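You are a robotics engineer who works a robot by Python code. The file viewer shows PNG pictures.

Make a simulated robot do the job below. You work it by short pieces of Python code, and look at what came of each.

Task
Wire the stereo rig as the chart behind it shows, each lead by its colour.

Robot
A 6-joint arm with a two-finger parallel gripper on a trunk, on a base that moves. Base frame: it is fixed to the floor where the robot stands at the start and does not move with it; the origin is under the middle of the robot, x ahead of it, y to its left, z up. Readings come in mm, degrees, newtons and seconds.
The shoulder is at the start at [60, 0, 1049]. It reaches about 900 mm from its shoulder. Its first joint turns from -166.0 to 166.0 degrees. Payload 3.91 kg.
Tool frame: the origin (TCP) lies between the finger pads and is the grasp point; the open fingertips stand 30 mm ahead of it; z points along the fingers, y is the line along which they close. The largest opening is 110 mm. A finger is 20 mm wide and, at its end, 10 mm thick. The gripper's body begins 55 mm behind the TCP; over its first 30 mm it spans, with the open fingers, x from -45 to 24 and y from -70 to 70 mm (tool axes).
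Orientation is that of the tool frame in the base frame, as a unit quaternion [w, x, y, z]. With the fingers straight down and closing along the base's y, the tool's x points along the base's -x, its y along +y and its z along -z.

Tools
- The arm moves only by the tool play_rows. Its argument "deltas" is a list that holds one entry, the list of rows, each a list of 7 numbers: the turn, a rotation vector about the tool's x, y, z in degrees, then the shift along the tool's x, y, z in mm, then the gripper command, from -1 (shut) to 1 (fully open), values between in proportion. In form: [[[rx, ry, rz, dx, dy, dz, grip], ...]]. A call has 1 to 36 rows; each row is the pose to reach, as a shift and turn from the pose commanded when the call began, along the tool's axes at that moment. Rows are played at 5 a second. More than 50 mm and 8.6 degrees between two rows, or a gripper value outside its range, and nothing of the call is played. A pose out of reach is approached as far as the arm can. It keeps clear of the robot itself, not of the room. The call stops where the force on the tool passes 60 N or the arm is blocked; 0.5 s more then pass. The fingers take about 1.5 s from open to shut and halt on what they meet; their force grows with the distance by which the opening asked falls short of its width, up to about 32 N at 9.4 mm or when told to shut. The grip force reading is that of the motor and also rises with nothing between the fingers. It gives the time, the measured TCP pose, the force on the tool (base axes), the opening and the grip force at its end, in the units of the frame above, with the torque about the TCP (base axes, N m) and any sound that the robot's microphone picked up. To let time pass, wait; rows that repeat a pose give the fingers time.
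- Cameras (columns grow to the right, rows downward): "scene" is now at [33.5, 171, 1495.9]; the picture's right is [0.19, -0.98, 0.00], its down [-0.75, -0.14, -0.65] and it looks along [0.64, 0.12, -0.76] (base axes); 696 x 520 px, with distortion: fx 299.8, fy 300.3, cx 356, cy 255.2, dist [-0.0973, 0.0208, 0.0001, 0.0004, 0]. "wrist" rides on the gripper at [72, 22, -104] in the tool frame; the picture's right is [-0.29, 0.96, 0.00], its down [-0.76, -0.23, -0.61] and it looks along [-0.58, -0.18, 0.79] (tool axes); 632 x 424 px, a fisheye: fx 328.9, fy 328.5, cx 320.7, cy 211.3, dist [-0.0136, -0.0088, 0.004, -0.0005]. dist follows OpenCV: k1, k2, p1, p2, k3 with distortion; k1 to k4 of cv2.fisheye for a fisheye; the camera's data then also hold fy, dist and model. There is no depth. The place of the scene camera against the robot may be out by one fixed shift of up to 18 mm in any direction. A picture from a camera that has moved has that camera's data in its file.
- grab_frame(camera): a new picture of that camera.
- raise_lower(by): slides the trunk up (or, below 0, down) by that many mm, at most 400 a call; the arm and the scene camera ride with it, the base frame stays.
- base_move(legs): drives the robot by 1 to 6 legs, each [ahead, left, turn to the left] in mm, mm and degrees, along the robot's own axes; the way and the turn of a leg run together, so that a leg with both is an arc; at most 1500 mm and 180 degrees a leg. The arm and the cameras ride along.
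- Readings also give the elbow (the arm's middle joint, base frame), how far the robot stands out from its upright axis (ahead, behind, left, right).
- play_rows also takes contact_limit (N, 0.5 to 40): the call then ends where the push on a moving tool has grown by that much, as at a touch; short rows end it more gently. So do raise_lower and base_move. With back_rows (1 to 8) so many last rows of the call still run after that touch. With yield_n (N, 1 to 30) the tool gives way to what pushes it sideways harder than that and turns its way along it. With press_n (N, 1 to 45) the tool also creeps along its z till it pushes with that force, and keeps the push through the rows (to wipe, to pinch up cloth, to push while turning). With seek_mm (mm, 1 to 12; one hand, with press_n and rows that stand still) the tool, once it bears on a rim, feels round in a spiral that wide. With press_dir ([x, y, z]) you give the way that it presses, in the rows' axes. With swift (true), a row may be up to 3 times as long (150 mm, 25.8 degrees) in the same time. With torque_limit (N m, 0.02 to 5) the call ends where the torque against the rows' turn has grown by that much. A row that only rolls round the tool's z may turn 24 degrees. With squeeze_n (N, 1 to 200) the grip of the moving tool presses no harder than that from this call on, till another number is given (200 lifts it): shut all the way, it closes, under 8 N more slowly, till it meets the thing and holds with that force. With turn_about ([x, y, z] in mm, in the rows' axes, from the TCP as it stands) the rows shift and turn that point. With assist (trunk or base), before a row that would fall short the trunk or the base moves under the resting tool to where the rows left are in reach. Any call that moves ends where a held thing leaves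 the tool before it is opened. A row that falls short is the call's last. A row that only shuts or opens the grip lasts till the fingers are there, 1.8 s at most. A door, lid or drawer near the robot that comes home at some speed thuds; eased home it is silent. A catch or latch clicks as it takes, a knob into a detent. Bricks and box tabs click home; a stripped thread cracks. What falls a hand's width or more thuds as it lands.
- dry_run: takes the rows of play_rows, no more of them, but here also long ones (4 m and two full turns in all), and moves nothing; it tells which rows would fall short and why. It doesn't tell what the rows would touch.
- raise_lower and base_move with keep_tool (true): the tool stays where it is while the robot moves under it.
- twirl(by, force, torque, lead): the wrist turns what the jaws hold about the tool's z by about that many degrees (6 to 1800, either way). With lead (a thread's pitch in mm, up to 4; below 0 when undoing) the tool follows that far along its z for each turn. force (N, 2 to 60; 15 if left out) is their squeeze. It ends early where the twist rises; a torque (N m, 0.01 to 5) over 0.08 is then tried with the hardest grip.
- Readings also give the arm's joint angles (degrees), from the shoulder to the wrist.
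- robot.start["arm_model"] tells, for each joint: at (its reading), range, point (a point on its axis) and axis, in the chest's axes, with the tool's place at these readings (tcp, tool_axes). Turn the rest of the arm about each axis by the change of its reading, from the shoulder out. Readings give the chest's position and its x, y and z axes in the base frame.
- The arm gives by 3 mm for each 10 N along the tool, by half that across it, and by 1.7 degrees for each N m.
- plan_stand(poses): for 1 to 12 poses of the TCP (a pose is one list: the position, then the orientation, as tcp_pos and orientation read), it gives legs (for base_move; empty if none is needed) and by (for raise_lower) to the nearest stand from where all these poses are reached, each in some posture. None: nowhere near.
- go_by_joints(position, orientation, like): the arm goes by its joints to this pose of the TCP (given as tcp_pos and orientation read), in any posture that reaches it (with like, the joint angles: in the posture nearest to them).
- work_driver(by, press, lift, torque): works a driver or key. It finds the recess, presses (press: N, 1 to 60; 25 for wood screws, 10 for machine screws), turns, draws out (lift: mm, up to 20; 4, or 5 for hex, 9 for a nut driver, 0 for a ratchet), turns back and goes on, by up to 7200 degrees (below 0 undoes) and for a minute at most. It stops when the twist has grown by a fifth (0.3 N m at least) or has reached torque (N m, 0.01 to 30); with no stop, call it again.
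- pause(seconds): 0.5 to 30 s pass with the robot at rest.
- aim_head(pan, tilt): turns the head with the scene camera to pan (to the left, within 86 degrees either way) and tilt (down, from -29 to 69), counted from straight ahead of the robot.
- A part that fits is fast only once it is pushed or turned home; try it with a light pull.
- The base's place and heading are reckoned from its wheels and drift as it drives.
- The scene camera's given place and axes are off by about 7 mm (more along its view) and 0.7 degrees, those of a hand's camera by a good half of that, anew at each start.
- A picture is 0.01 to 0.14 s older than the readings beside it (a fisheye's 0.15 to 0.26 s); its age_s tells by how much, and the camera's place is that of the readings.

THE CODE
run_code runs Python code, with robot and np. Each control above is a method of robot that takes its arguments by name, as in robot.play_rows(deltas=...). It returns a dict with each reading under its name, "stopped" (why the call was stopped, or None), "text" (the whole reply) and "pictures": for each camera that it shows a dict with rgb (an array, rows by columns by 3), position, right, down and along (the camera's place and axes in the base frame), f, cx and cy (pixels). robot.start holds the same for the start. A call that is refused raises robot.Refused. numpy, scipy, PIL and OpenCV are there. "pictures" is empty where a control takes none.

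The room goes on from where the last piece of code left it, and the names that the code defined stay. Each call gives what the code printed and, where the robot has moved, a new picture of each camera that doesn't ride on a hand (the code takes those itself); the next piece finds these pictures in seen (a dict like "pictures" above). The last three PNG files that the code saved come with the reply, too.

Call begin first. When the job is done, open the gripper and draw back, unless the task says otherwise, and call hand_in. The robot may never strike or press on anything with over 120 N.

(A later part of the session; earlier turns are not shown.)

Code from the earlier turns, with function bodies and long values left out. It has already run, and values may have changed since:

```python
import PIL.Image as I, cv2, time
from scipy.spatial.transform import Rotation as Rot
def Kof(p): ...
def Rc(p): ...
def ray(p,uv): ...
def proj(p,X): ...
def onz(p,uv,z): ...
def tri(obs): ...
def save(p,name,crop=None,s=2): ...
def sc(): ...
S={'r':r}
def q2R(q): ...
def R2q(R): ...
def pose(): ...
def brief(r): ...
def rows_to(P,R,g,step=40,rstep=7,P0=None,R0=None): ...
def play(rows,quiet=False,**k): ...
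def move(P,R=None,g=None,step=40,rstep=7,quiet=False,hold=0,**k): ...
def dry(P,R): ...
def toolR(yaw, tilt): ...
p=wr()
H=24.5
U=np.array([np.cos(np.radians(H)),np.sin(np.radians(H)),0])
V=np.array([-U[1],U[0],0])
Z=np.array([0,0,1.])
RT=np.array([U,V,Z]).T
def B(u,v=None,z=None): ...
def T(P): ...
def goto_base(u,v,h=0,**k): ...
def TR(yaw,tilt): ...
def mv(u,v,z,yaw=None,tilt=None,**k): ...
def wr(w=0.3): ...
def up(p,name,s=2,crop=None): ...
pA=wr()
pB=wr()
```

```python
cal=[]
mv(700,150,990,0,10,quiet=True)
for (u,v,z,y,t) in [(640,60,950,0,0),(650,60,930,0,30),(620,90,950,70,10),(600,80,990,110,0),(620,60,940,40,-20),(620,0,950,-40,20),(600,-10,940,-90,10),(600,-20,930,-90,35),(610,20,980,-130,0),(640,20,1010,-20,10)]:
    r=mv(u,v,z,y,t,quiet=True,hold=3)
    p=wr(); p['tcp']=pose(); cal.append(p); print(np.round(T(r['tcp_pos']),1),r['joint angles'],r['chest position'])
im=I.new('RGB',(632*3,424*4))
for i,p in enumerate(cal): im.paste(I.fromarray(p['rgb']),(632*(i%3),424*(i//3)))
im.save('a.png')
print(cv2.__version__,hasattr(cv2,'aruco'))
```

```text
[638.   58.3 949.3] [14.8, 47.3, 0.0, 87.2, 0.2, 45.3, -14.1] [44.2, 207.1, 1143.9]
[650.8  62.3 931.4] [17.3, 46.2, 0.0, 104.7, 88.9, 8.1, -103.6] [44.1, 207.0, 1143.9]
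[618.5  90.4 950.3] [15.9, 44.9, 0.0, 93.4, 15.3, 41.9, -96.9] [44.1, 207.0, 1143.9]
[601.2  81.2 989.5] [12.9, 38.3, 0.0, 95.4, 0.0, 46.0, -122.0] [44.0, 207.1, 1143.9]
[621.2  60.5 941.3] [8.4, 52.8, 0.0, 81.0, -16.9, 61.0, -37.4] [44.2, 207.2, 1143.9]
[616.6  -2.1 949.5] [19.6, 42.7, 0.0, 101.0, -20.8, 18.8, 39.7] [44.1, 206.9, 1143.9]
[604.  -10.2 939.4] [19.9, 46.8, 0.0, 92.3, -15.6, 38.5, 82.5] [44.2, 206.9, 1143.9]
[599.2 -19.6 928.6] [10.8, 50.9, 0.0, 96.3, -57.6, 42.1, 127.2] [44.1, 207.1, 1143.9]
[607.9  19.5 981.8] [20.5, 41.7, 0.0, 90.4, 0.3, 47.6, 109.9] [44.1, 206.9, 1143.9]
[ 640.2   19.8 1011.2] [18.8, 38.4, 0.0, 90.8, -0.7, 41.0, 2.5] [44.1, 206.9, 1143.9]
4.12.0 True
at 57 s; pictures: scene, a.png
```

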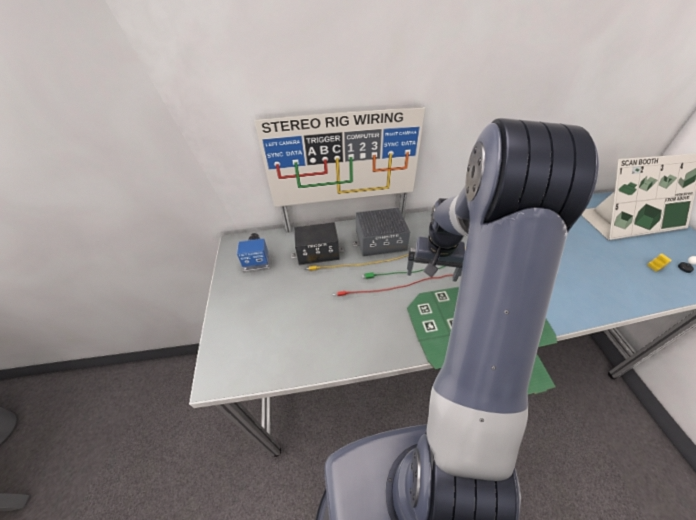

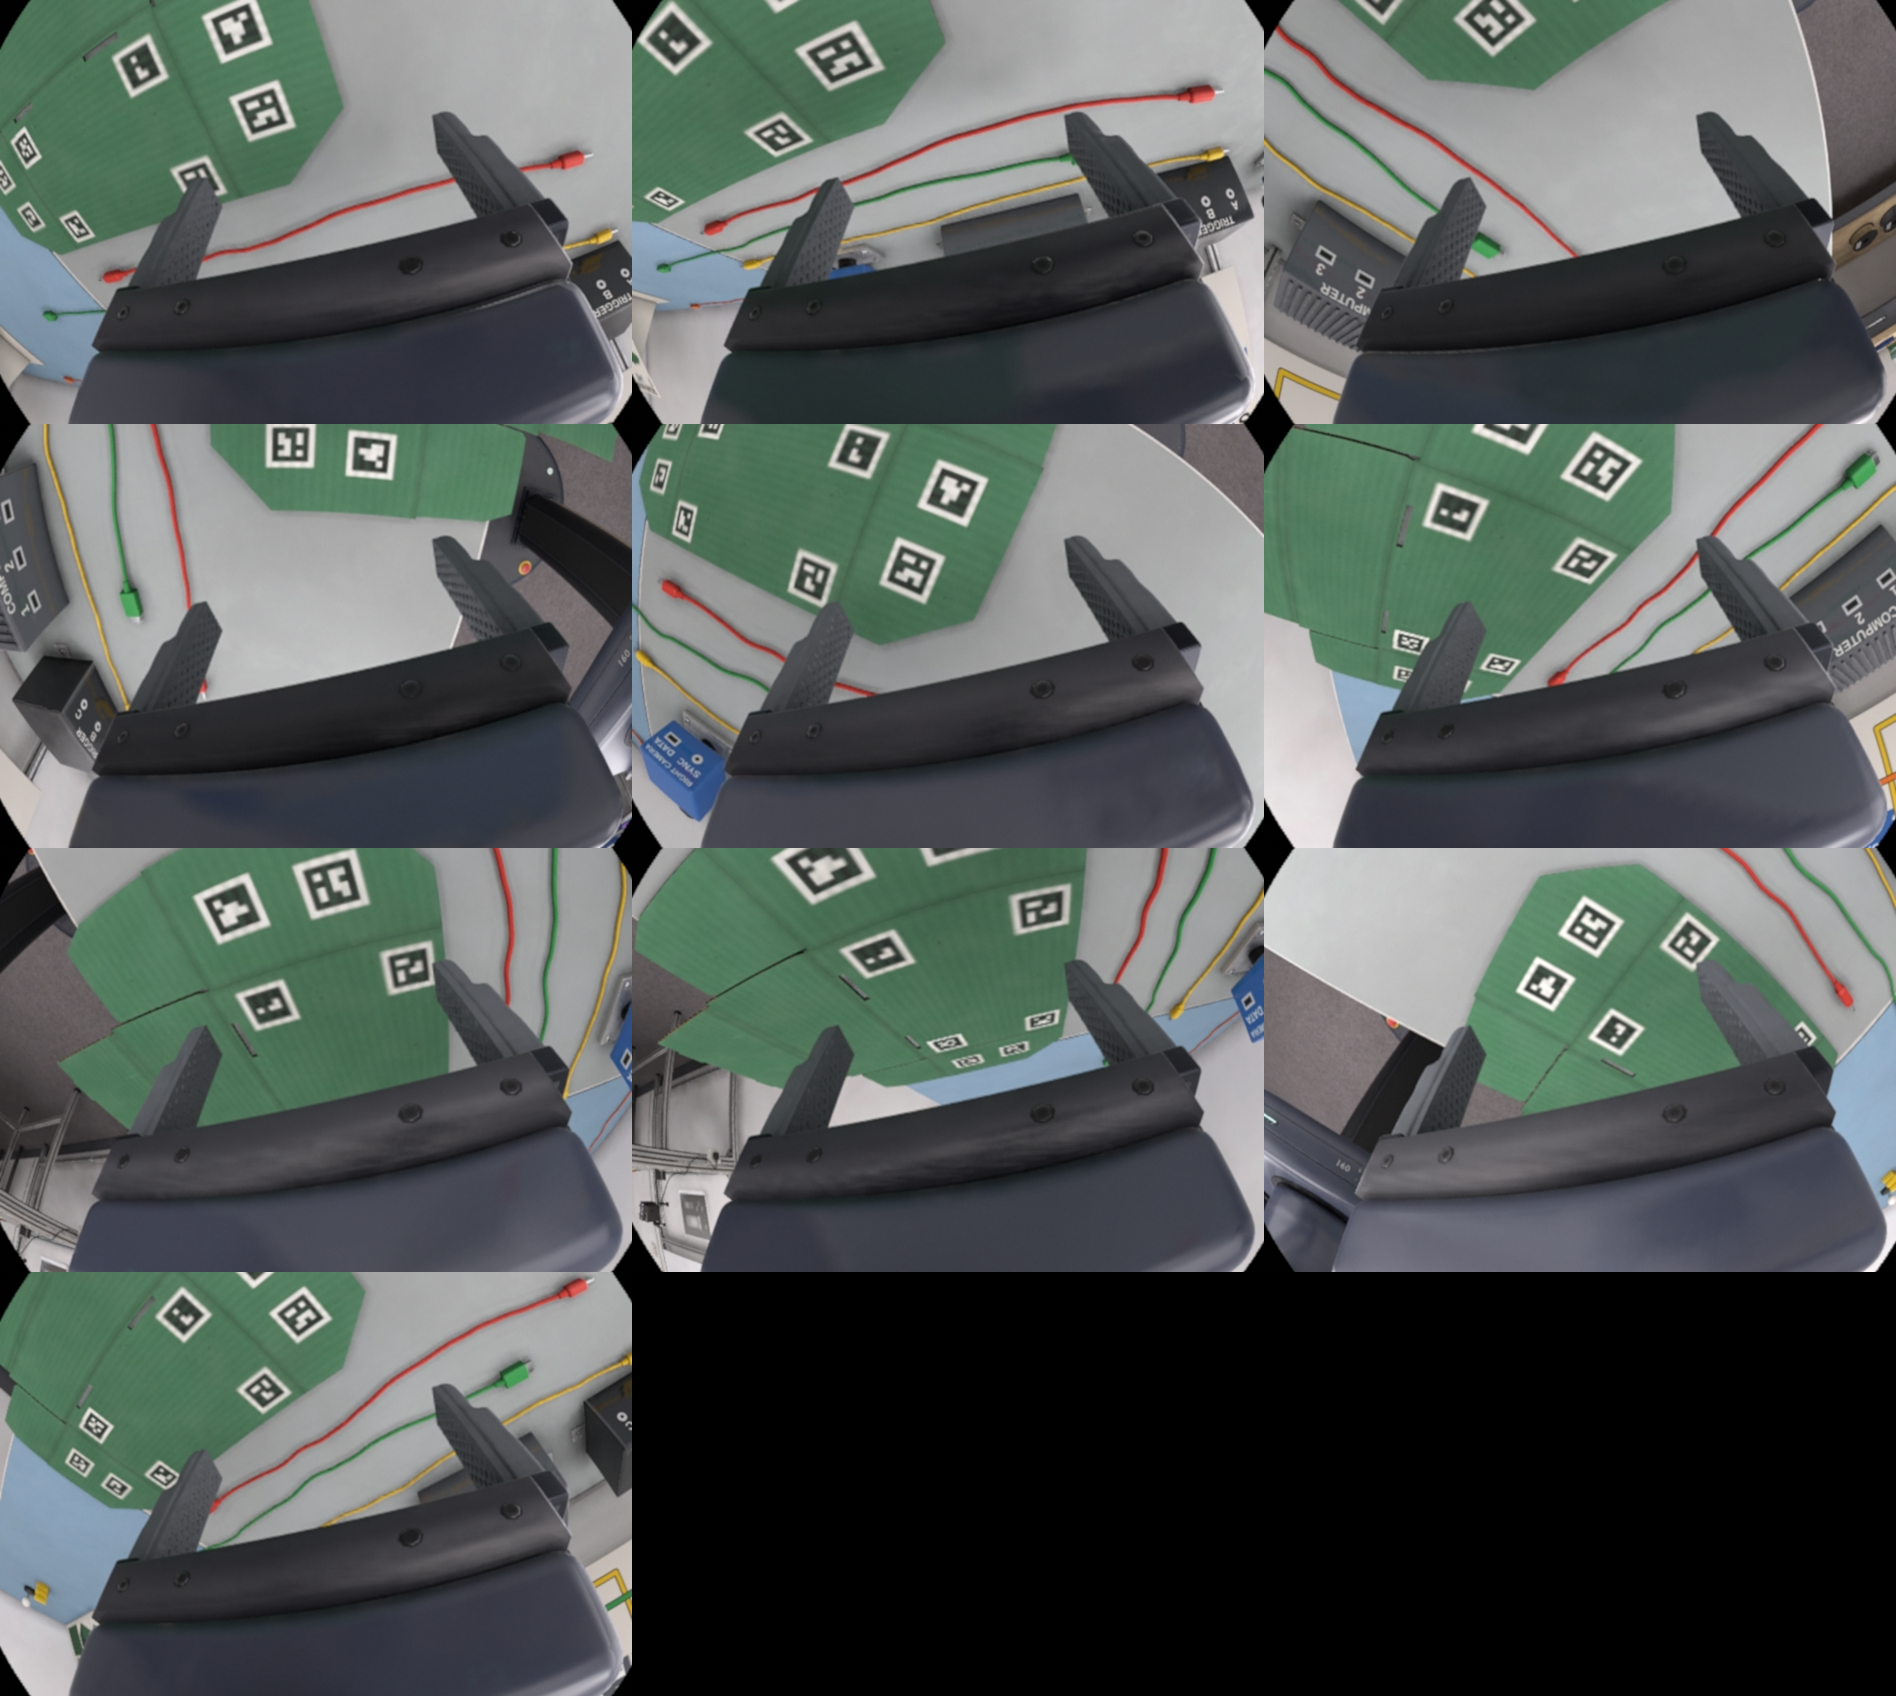

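```python
def ortho(p,O,ex,ey,w,h,res):
    # O centre; ex image right, ey image down; res mm/px
    nx,ny=int(w/res),int(h/res)
    gx,gy=np.meshgrid((np.arange(nx)-(nx-1)/2)*res,(np.arange(ny)-(ny-1)/2)*res)
    X=np.array(O)+gx[...,None]*np.array(ex)+gy[...,None]*np.array(ey)
    uv=proj(p,X.reshape(-1,3)).reshape(ny,nx,2).astype(np.float32)
    img=cv2.remap(p['rgb'],uv[...,0],uv[...,1],cv2.INTER_CUBIC)
    f=lambda x,y: np.array(O)+(x-(nx-1)/2)*res*np.array(ex)+(y-(ny-1)/2)*res*np.array(ey)
    return img,f
img,f=ortho(cal[0],B(600,0,855),-V,-U,400,300,0.4)
for n in dir(cv2.aruco):
    if n.startswith('DICT_'):
        d=cv2.aruco.ArucoDetector(cv2.aruco.getPredefinedDictionary(getattr(cv2.aruco,n)))
        c,ids,rej=d.detectMarkers(img)
        if ids is not None: print(n,ids.ravel())
I.fromarray(img).save('a.png')
```

```text
DICT_ARUCO_MIP_36H12 [ 87 111]
DICT_ARUCO_MIP_36h12 [ 87 111]
at 57 s; pictures: a.png
```

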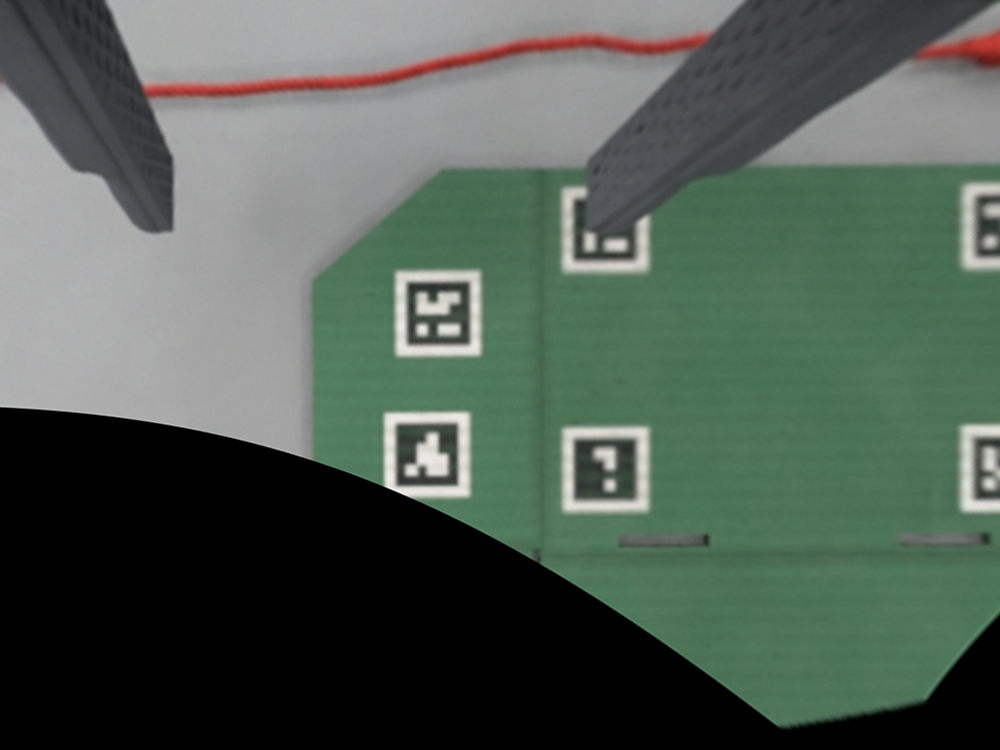

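```python
from scipy.optimize import least_squares
obs=[];mk=[]
for i,p in enumerate(cal):
    img,f=ortho(p,B(600,-100,855),-V,-U,560,300,0.25)
    g=cv2.GaussianBlur(img[...,0],(0,0),1)
    m=(g>150).astype(np.uint8)
    cs,_=cv2.findContours(m,cv2.RETR_EXTERNAL,cv2.CHAIN_APPROX_NONE)
    for c in cs:
        a=cv2.contourArea(c)*0.0625; (cx,cy),(w,h),an=cv2.minAreaRect(c)
        if 1000<a<1400 and a/(w*h*0.0625)>0.93 and 0.9<w/h<1.1:
            M=cv2.moments(c); X=f(M['m10']/M['m00'],M['m01']/M['m00'])
            for j,m0 in enumerate(mk):
                if np.linalg.norm(m0-X)<20: break
            else: mk.append(X); j=len(mk)-1
            obs.append((i,j,proj(p,X))); print(i,j,T(X),round(a))
def corr(p,d):
    q=dict(p); R=Rc(p); q['position']=p['position']+R@d[:3]
    R2=R@Rot.from_rotvec(d[3:6],degrees=True).as_matrix(); q['right'],q['down'],q['along']=R2.T; return q
def res(x):
    d=x[:6];P=x[6:].reshape(-1,3);cs=[corr(p,d) for p in cal]
    return np.concatenate([proj(cs[i],P[j])-uv for i,j,uv in obs]+[d[:3]/6,d[3:]/0.6,(P[:,2]-P[:,2].mean())/1.0])
s=least_squares(res,np.r_[np.zeros(6),np.ravel(mk)],loss='soft_l1')
print(s.x[:6]);print(T(s.x[6:].reshape(-1,3)));rr=res(s.x)[:2*len(obs)].reshape(-1,2);print(np.sqrt((rr**2).mean()))
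for o,e in zip(obs,rr): print(o[0],o[1],e)
print(np.sqrt(np.diag(np.linalg.inv(s.jac.T@s.jac)))[:6])
```

```text
0 0 [562.18 -42.25 855.  ] 1153
0 1 [ 562.88 -201.84  855.  ] 1192
0 2 [568.36  28.85 855.  ] 1136
0 3 [624.54  24.72 855.  ] 1149
0 4 [ 626.82 -269.54  855.  ] 1161
0 5 [ 659.59 -202.59  855.  ] 1166
1 0 [561.39 -41.23 855.  ] 1106
1 3 [622.67  24.38 855.  ] 1083
1 6 [655.87 -41.53 855.  ] 1104
1 5 [ 657.21 -198.88  855.  ] 1177
3 2 [570.51  28.71 855.  ] 1171
3 3 [626.92  25.32 855.  ] 1087
4 0 [562.67 -44.61 855.  ] 1143
4 2 [568.19  26.73 855.  ] 1166
4 3 [624.92  22.53 855.  ] 1148
4 4 [ 628.04 -268.94  855.  ] 1137
4 6 [658.71 -44.2  855.  ] 1139
4 5 [ 660.51 -203.03  855.  ] 1144
5 0 [561.89 -41.38 855.  ] 1162
5 3 [624.06  25.45 855.  ] 1148
5 6 [657.28 -40.92 855.  ] 1155
5 5 [ 658.93 -201.16  855.  ] 1224
6 0 [562.62 -40.56 855.  ] 1146
6 2 [568.79  30.69 855.  ] 1146
6 3 [625.1   26.61 855.  ] 1125
6 6 [657.9  -39.43 855.  ] 1087
7 0 [563.65 -40.81 855.  ] 1123
7 6 [658.81 -40.21 855.  ] 1089
7 5 [ 659.76 -199.94  855.  ] 1170
8 0 [562.51 -41.27 855.  ] 1241
8 2 [568.55  30.85 855.  ] 1230
8 3 [625.87  26.71 855.  ] 1208
8 6 [659.61 -40.1  855.  ] 1184
9 0 [560.27 -42.37 855.  ] 1164
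9 1 [ 560.52 -201.95  855.  ] 1200
9 7 [ 567.56 -273.88  855.  ] 1194
9 3 [622.66  24.53 855.  ] 1154
9 4 [ 624.22 -269.33  855.  ] 1172
9 6 [655.94 -42.2  855.  ] 1154
9 5 [ 656.2  -202.45  855.  ] 1102
[-0.07  2.31  1.19  0.35  0.43 -0.13]
[[ 563.79  -42.36  855.58]
 [ 565.22 -199.71  855.5 ]
 [ 569.43   29.03  856.01]
 [ 625.5    24.92  855.37]
 [ 629.19 -264.5   855.5 ]
 [ 661.15 -198.71  855.63]
 [ 659.18  -41.55  855.18]
 [ 571.29 -271.23  855.53]]
0.7242741389477303
0 0 [-1.54 -0.25]
0 1 [-0.82 -0.57]
0 2 [-1.16 -0.84]
0 3 [-1.46 -0.7 ]
0 4 [-0.33 -0.41]
0 5 [-0.59 -0.41]
1 0 [-0.31  0.13]
1 3 [1.69 0.29]
1 6 [0.44 0.32]
1 5 [-0.01  0.4 ]
3 2 [-0.01 -0.6 ]
3 3 [ 0.39 -2.09]
4 0 [0.21 0.09]
4 2 [0.55 0.95]
4 3 [0.55 0.4 ]
4 4 [-0.36 -0.3 ]
4 6 [-0.01  0.08]
4 5 [-0.38 -0.19]
5 0 [-0.05  0.06]
5 3 [-0.12 -0.22]
5 6 [-0.41  0.16]
5 5 [ 0.03 -0.39]
6 0 [0.15 0.23]
6 2 [-0.05 -0.14]
6 3 [-0.06  0.18]
6 6 [0.53 0.72]
7 0 [-0.86 -0.5 ]
7 6 [-0.93 -0.62]
7 5 [-0.48 -0.54]
8 0 [-0.21 -0.86]
8 2 [ 0.21 -0.55]
8 3 [-0.1   0.34]
8 6 [-0.72  0.52]
9 0 [1.11 1.27]
9 1 [1.26 0.38]
9 7 [-0.  0.]
9 3 [0.98 1.16]
9 4 [1.63 0.15]
9 6 [0.85 1.03]
9 5 [2.15 0.68]
[0.83 1.02 0.92 0.23 0.2  0.18]
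at 57 s; pictures: none, as the robot has not moved
```

```python
DEL=s.x[:6].copy()
ct=np.array([p['tcp'][1].T@(p['position']-p['tcp'][0]) for p in cal]);print(ct.mean(0),ct.std(0))
Rt=Rot.from_matrix([p['tcp'][1].T@Rc(p) for p in cal]).mean().as_matrix();print(Rt)
CT=ct.mean(0)
def wr(w=0.3):
    time.sleep(w)
    p=robot.grab_frame(camera='wrist')['pictures']['wrist']
    Rtool=Rc(p)@Rt.T; Ptool=p['position']-Rtool@CT
    q=corr(p,DEL); q['P']=Ptool; q['R']=Rtool; return q
def intool(p):
    q=dict(p); q['position']=p['R'].T@(p['position']-p['P'])
    q['right'],q['down'],q['along']=(p['R'].T@Rc(p)).T; return q
def mark(p,pts,name,crop=None,s=3,col=(255,0,255)):
    img=p['rgb']; x0=y0=0
    if crop: x0,y0=crop[:2]; img=img[crop[1]:crop[3],crop[0]:crop[2]]
    img=cv2.resize(img,None,fx=s,fy=s,interpolation=cv2.INTER_CUBIC)
    for X in pts:
        uv=(proj(p,X)-[x0,y0]+0.5)*s-0.5
        cv2.drawMarker(img,(int(round(uv[0])),int(round(uv[1]))),col,cv2.MARKER_CROSS,9,1)
    I.fromarray(img).save(name)
mv(740,130,950,60,15,quiet=True)
mv(797,150,905,90,20,hold=2)
p=wr(); pg1=p
mark(intool(p),[(x,y,30) for x in(-10,10) for y in(-55,55)]+[(24,y,-55) for y in (-70,70)],'a.png',s=2.5)
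```

```text
[  72.02   22.18 -103.83] [1.27 1.35 1.02]
[[-0.29 -0.76 -0.58]
 [ 0.96 -0.23 -0.18]
 [-0.   -0.61  0.79]]
t 61.9 tcp [661.3, 466.2, 905.9] F [0.5, 0.1, 1.0] M [0.01, -0.01, 0.0] gap 110.0 gf 0.0 J [9.3, 71.9, 0.0, 46.7, 21.9, 66.1, -108.8] stop None ['mean force: [0.39, 0.16, 0.1]', "joints allow a turn about the tool's z of: [280.0, -60.0]"]
at 62 s; pictures: scene, a.png
```

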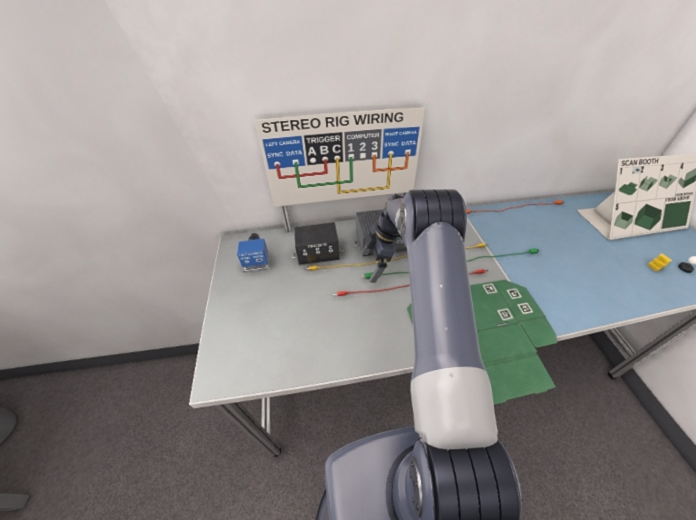

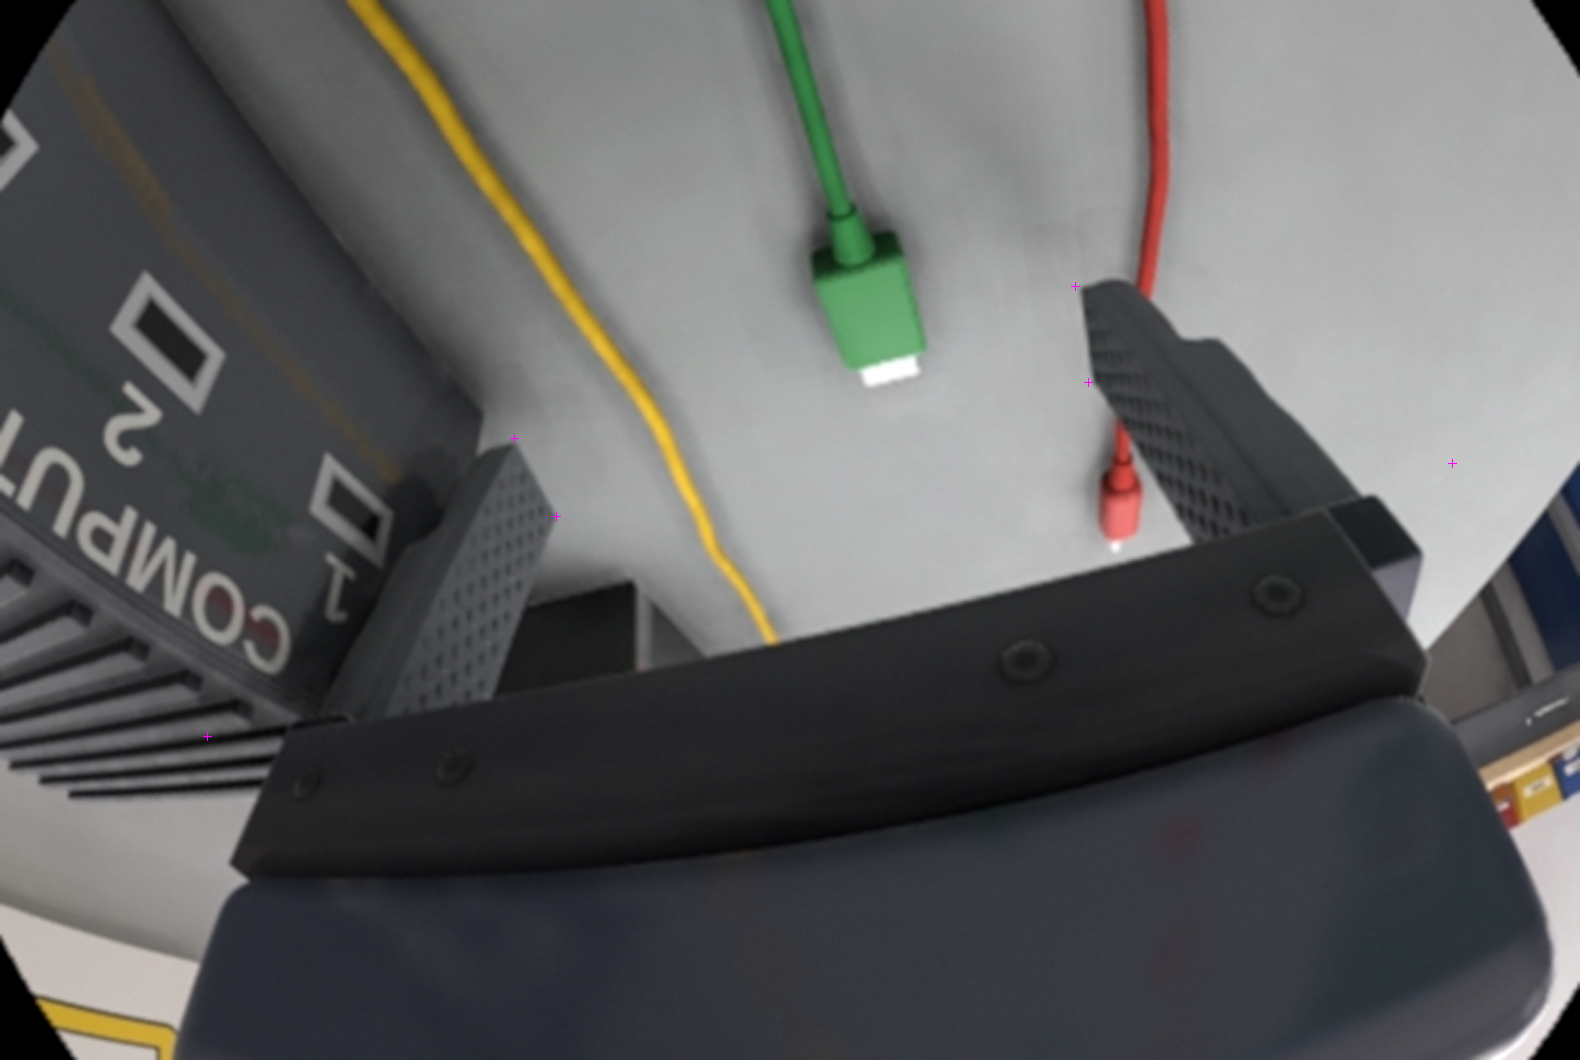

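```python
def pose():
    p=wr(0); return p['P'],p['R']
def zoom(p,X,name=None,half=60,s=8):
    uv=proj(p,X).astype(int); 
    img=cv2.getRectSubPix(p['rgb'],(2*half+1,2*half+1),(float(uv[0]),float(uv[1])))
    img=cv2.resize(img,None,fx=s,fy=s,interpolation=cv2.INTER_CUBIC)[::-1,::-1]
    if name: I.fromarray(img).save(name)
    return img
def grid(img,f,step=10,axes=(0,1),col=(0,255,255),frame=T):
    img=np.ascontiguousarray(img); h,w=img.shape[:2]
    a,b=axes
    x0,x1=frame(f(0,0))[a],frame(f(w-1,0))[a]; y0,y1=frame(f(0,0))[b],frame(f(0,h-1))[b]
    for t in np.arange(np.ceil(min(x0,x1)/step)*step,max(x0,x1),step):
        x=int(round((t-x0)/(x1-x0)*(w-1))); cv2.line(img,(x,0),(x,8),col,1); cv2.putText(img,'%d'%t,(x-12,22),0,0.4,col,1)
        for t2 in np.arange(np.ceil(min(y0,y1)/step)*step,max(y0,y1),step):
            y=int(round((t2-y0)/(y1-y0)*(h-1))); cv2.circle(img,(x,y),1,col,-1)
    for t in np.arange(np.ceil(min(y0,y1)/step)*step,max(y0,y1),step):
        y=int(round((t-y0)/(y1-y0)*(h-1))); cv2.line(img,(0,y),(8,y),col,1); cv2.putText(img,'%d'%t,(10,y+4),0,0.4,col,1)
    return img
def top(p,u,v,z,w=80,h=60,res=0.125,step=10):
    img,f=ortho(p,B(u,v,z),-V,-U,w,h,res); return grid(img,f,step,(1,0))
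def face(p,u,v,z,w=80,h=60,res=0.125,step=10):
    img,f=ortho(p,B(u,v,z),-V,-Z,w,h,res); return grid(img,f,step,(1,2))
def sv(name,*ims,cols=None):
    cols=cols or len(ims); h=max(i.shape[0] for i in ims); w=max(i.shape[1] for i in ims)
    out=np.zeros((h*int(np.ceil(len(ims)/cols)),w*cols,3),np.uint8)
    for k,i in enumerate(ims): out[h*(k//cols):h*(k//cols)+i.shape[0],w*(k%cols):w*(k%cols)+i.shape[1]]=i
    I.fromarray(out).save(name)
mv(760,150,960,0,10,quiet=True)
mv(790,150,905,-90,40,hold=2)
pg2=wr()
mv(760,150,960,-30,20,quiet=True)
mv(850,95,905,0,40,hold=2)
pc1=wr()
sv('a.png',zoom(pg2,B(797,160,858)),zoom(pc1,B(892,115,900)))
sv('b.png',top(pg1,797,150,862),top(pg2,797,150,862))
up(pc1,'c.png')
```

```text
t 68.1 tcp [656.8, 461.5, 906.0] F [-1.1, 0.6, 0.7] M [-0.04, 0.0, 0.02] gap 110.0 gf 0.1 J [-9.4, 74.8, 0.0, 47.2, -41.6, 71.8, 118.7] stop None ['mean force: [-0.13, 0.28, -0.04]', "joints allow a turn about the tool's z of: [50.0, -290.0]"]
t 72.5 tcp [727.4, 436.0, 908.2] F [-19.6, -4.1, 8.4] M [0.27, 0.16, 0.26] gap 109.2 gf 0.1 J [9.3, 65.2, 0.0, 69.7, 46.2, 8.5, -52.5] stop None ['mean force: [-18.23, -2.64, 9.28]', "joints allow a turn about the tool's z of: [230.0, -120.0]"]
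at 72 s; pictures: scene, a.png, b.png, c.png
```

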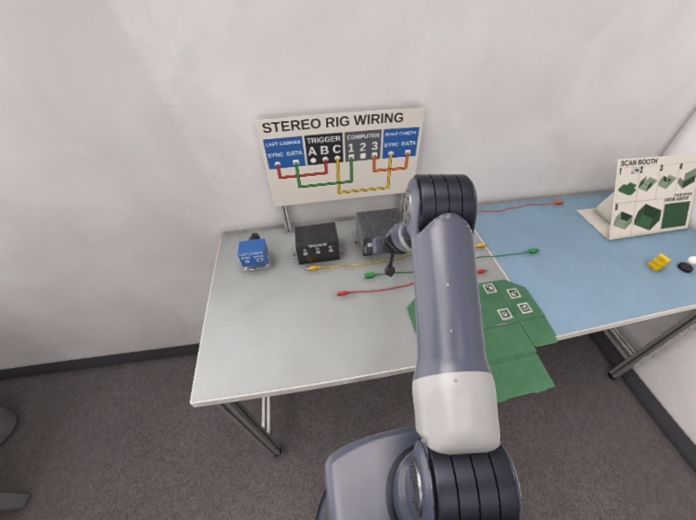

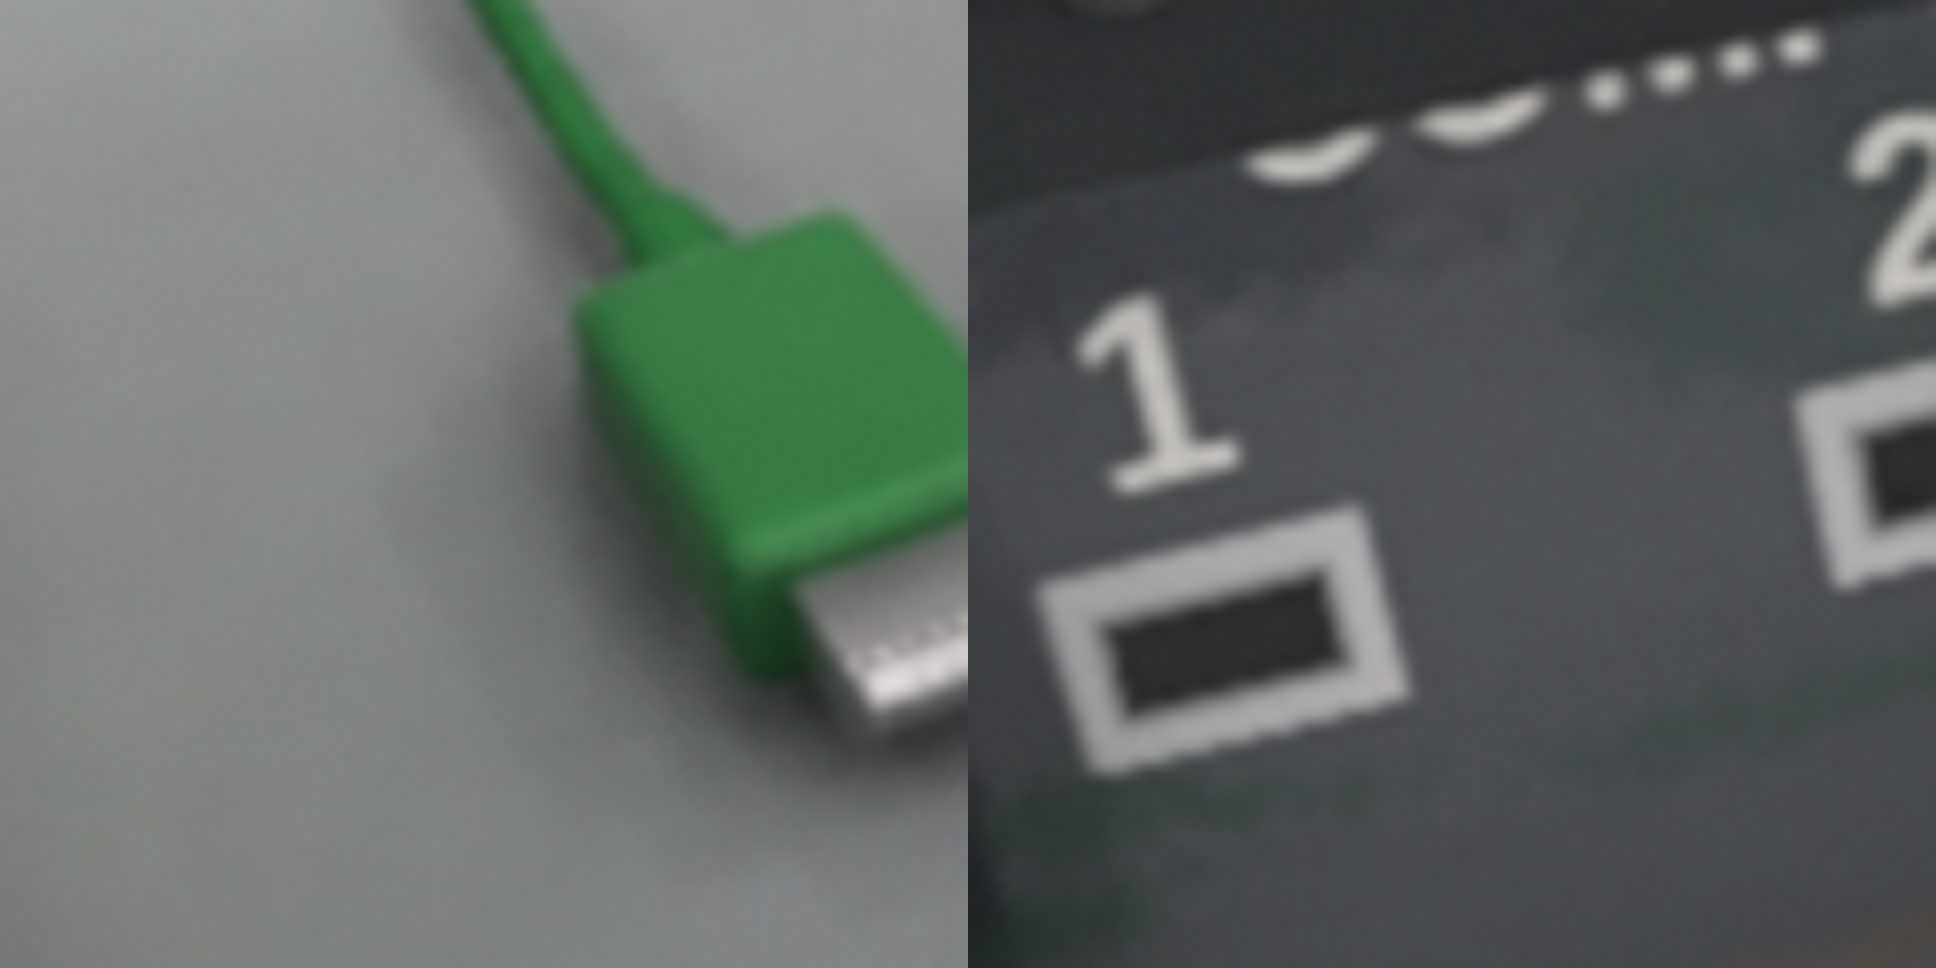

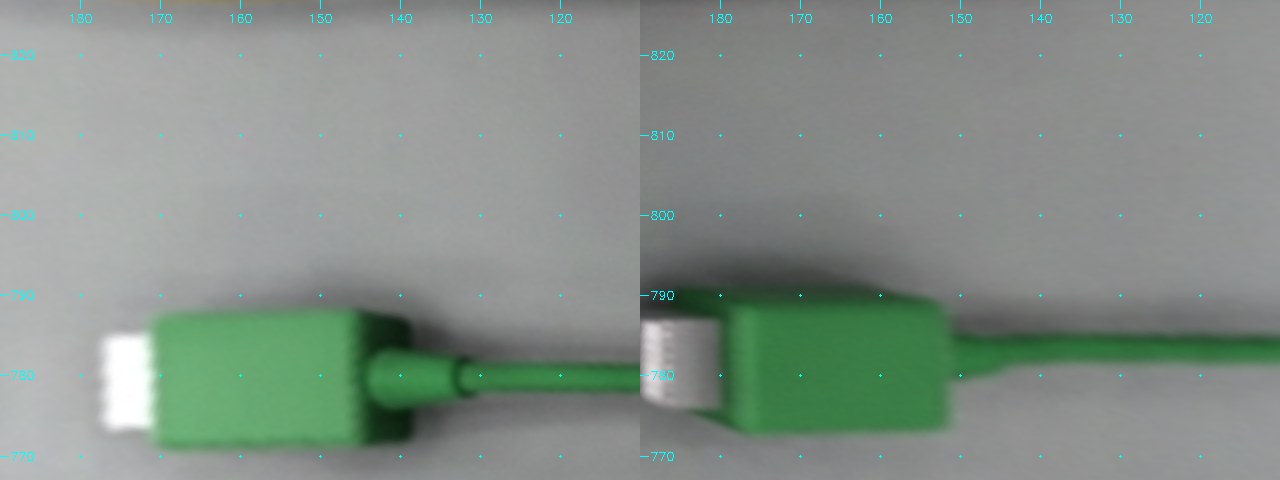

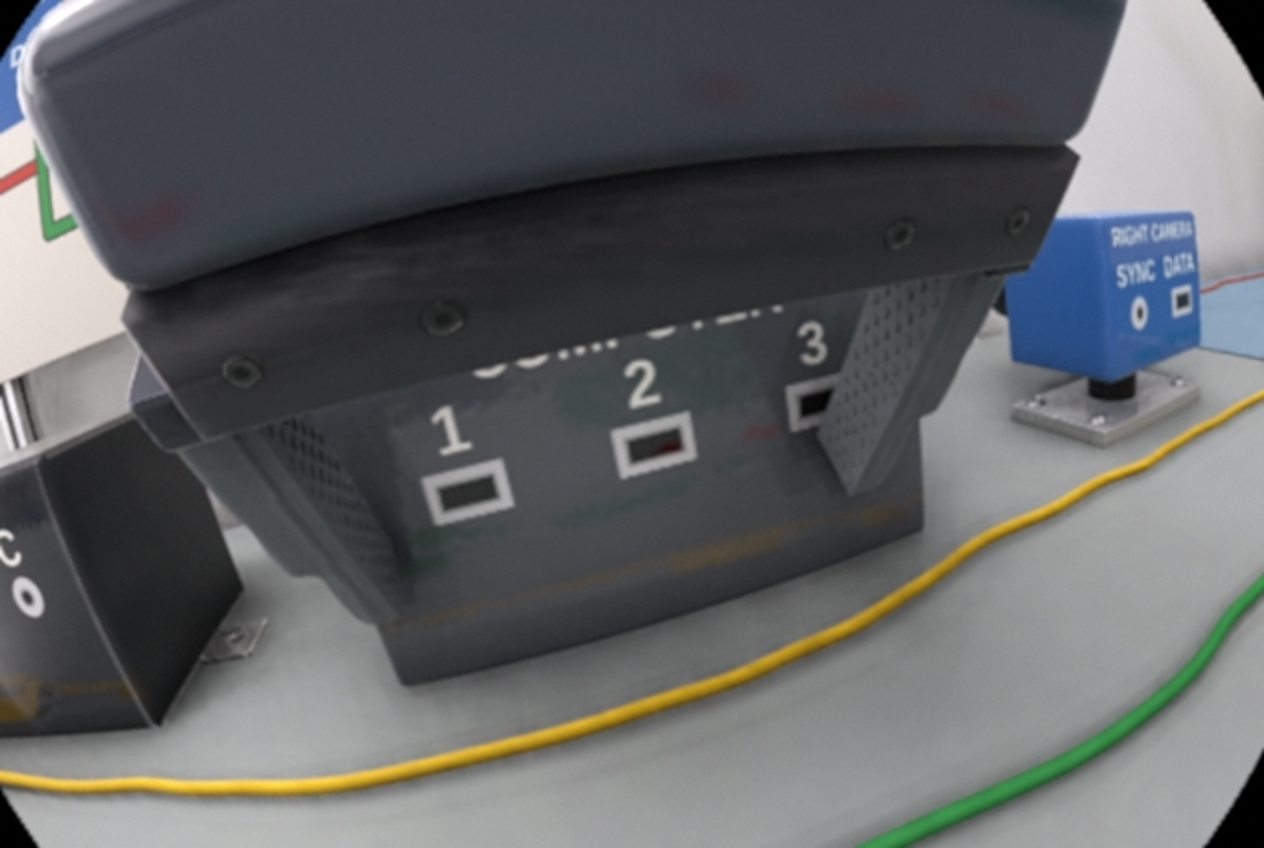

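```python
print(T(pc1['P']),[T(pc1['P']+pc1['R']@np.array([-10,y,30])) for y in(-55,55)])
P,R=pose()
move(P+B(-30,0,10),R,hold=2)
pc2=wr()
mv(800,300,915,0,20,hold=2)
pt1=wr()
cA=corr(pA,DEL);cB=corr(pB,DEL)
up(pc2,'a.png');up(pt1,'b.png')
print(T(tri([(cA,(772/2,253/2)),(cB,(240/2,451/2)),(pc1,((1263-468)/2,(847-492)/2))])[0]))
print(T(tri([(cA,(1149/2,179/2)),(cB,(568/2,347/2)),(pc1,((1263-28)/2,(847-597)/2))])[0]))
```

```text
[843.86  95.87 908.17] [array([871.05,  41.17, 891.02]), array([870.33, 151.17, 891.84])]
t 73.4 tcp [707.6, 424.7, 916.2] F [-0.2, -0.6, 0.0] M [0.03, 0.01, 0.01] gap 110.2 gf 0.0 J [9.5, 61.6, 0.0, 76.3, 66.2, 6.0, -72.8] stop None ['mean force: [-0.09, -0.21, 0.18]', "joints allow a turn about the tool's z of: [250.0, -100.0]"]
t 75.4 tcp [600.8, 604.2, 915.4] F [-0.8, 0.4, 0.4] M [0.02, 0.01, -0.01] gap 110.2 gf 0.1 J [-12.7, 62.6, 0.0, 65.4, -8.5, 32.6, 19.6] stop None ['mean force: [-0.09, 0.13, 0.27]', "joints allow a turn about the tool's z of: [150.0, -190.0]"]
[872.81 131.21 899.07]
[869.3  273.15 899.5 ]
at 75 s; pictures: scene, a.png, b.png
```

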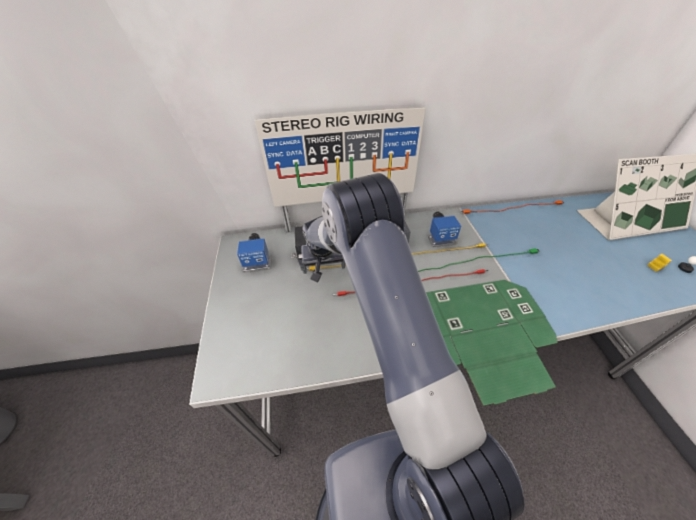

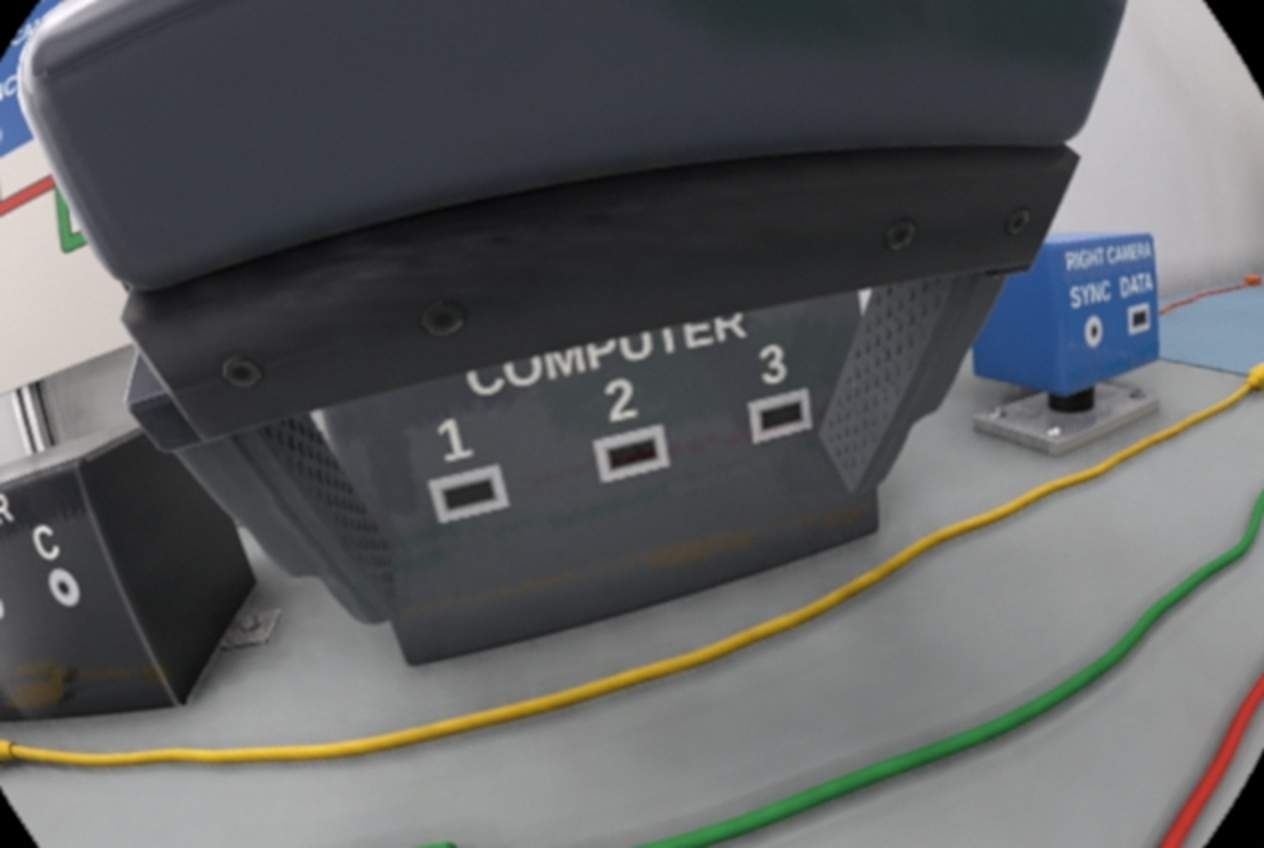

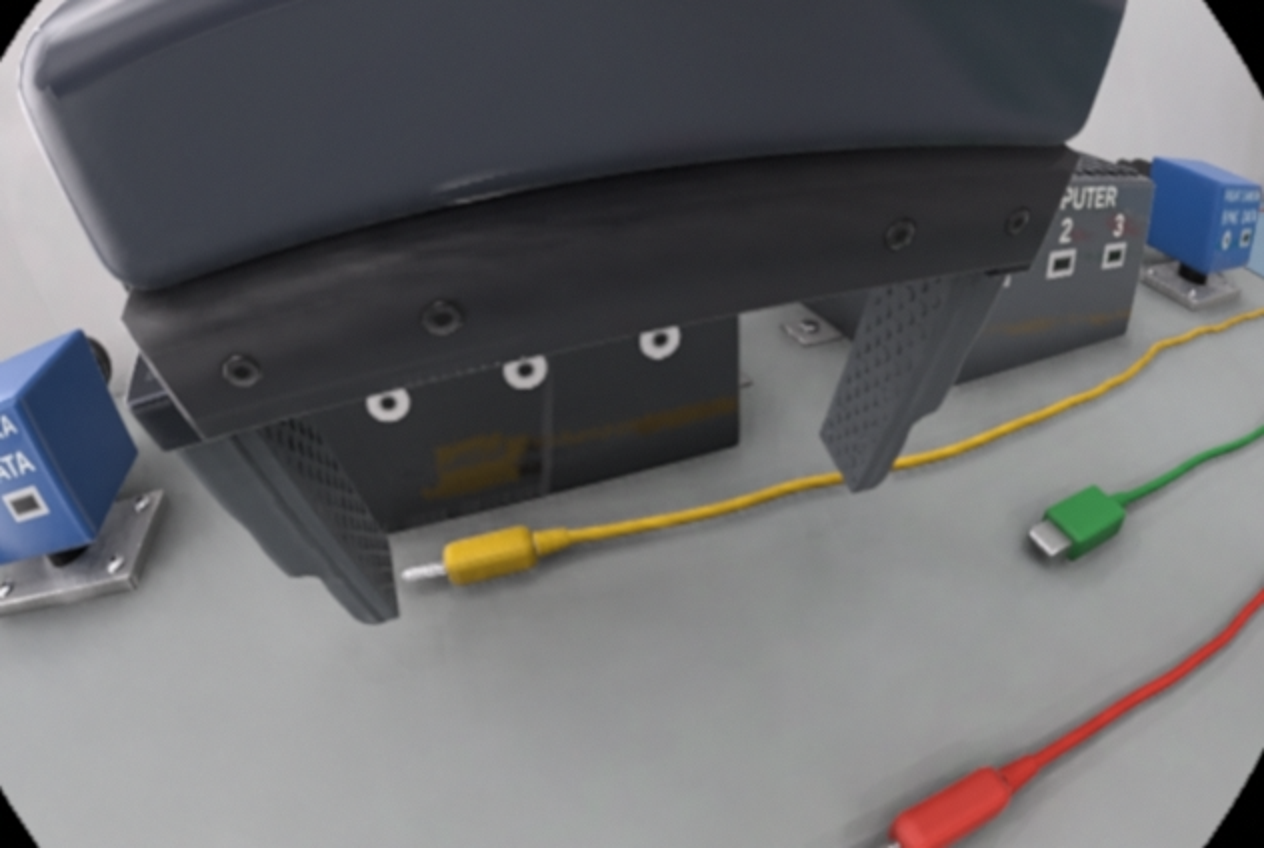

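```python
mv(720,250,1000,0,15,quiet=True)
goto_base(170,330)
views=[]
for (u,v,z,y,t) in [(790,540,960,0,25),(800,470,955,25,25),(790,400,965,0,25),(795,310,960,0,25),(795,230,960,0,25),(795,130,960,0,25)]:
    r=mv(u,v,z,y,t,quiet=True,hold=3); p=wr(); views.append(p); print(T(p['P']),r['joint angles'],r['ft_force'])
sv('a.png',*[p['rgb'][::-1,::-1] for p in views],cols=3)
sv('b.png',face(views[0],871,540,900,120,100,0.2),face(views[1],871,540,900,120,100,0.2),face(views[3],871,315,900,160,100,0.2),face(views[4],871,315,900,160,100,0.2),cols=2)
```

```text
t 78.7 tcp [533.0, 681.5, 998.7] F [0.3, -0.6, -0.5] M [-0.03, -0.01, -0.01] gap 110.2 gf 0.0 J [-8.4, 44.8, 0.0, 82.0, -3.6, 38.2, 11.4] stop None []
[19.9, 377.3, 24.6] [174.57 335.08   0.  ] [21.7, 371.8, 1144.4]
[788.86 541.92 959.63] [-24.3, 53.4, 0.0, 76.5, -20.9, 28.6, 40.6] [-0.2, -0.1, -0.9]
[802.91 469.88 956.67] [-11.9, 52.5, 0.0, 79.6, 13.4, 23.8, -24.2] [0.5, -0.2, 0.4]
[787.99 398.49 962.49] [-8.3, 48.9, 0.0, 85.7, -9.5, 20.9, 16.3] [-0.3, 0.0, -0.5]
[794.22 309.42 961.69] [2.5, 49.1, 0.0, 85.2, 3.0, 20.7, -4.8] [-0.5, 0.3, -0.6]
[796.   231.04 956.92] [11.8, 50.8, 0.0, 83.1, 13.9, 21.8, -23.9] [0.4, 0.7, 0.5]
[797.11 129.91 959.76] [22.7, 54.0, 0.0, 75.3, 19.5, 29.0, -37.8] [-0.9, 0.8, -0.4]
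at 88 s; pictures: scene, a.png, b.png
```

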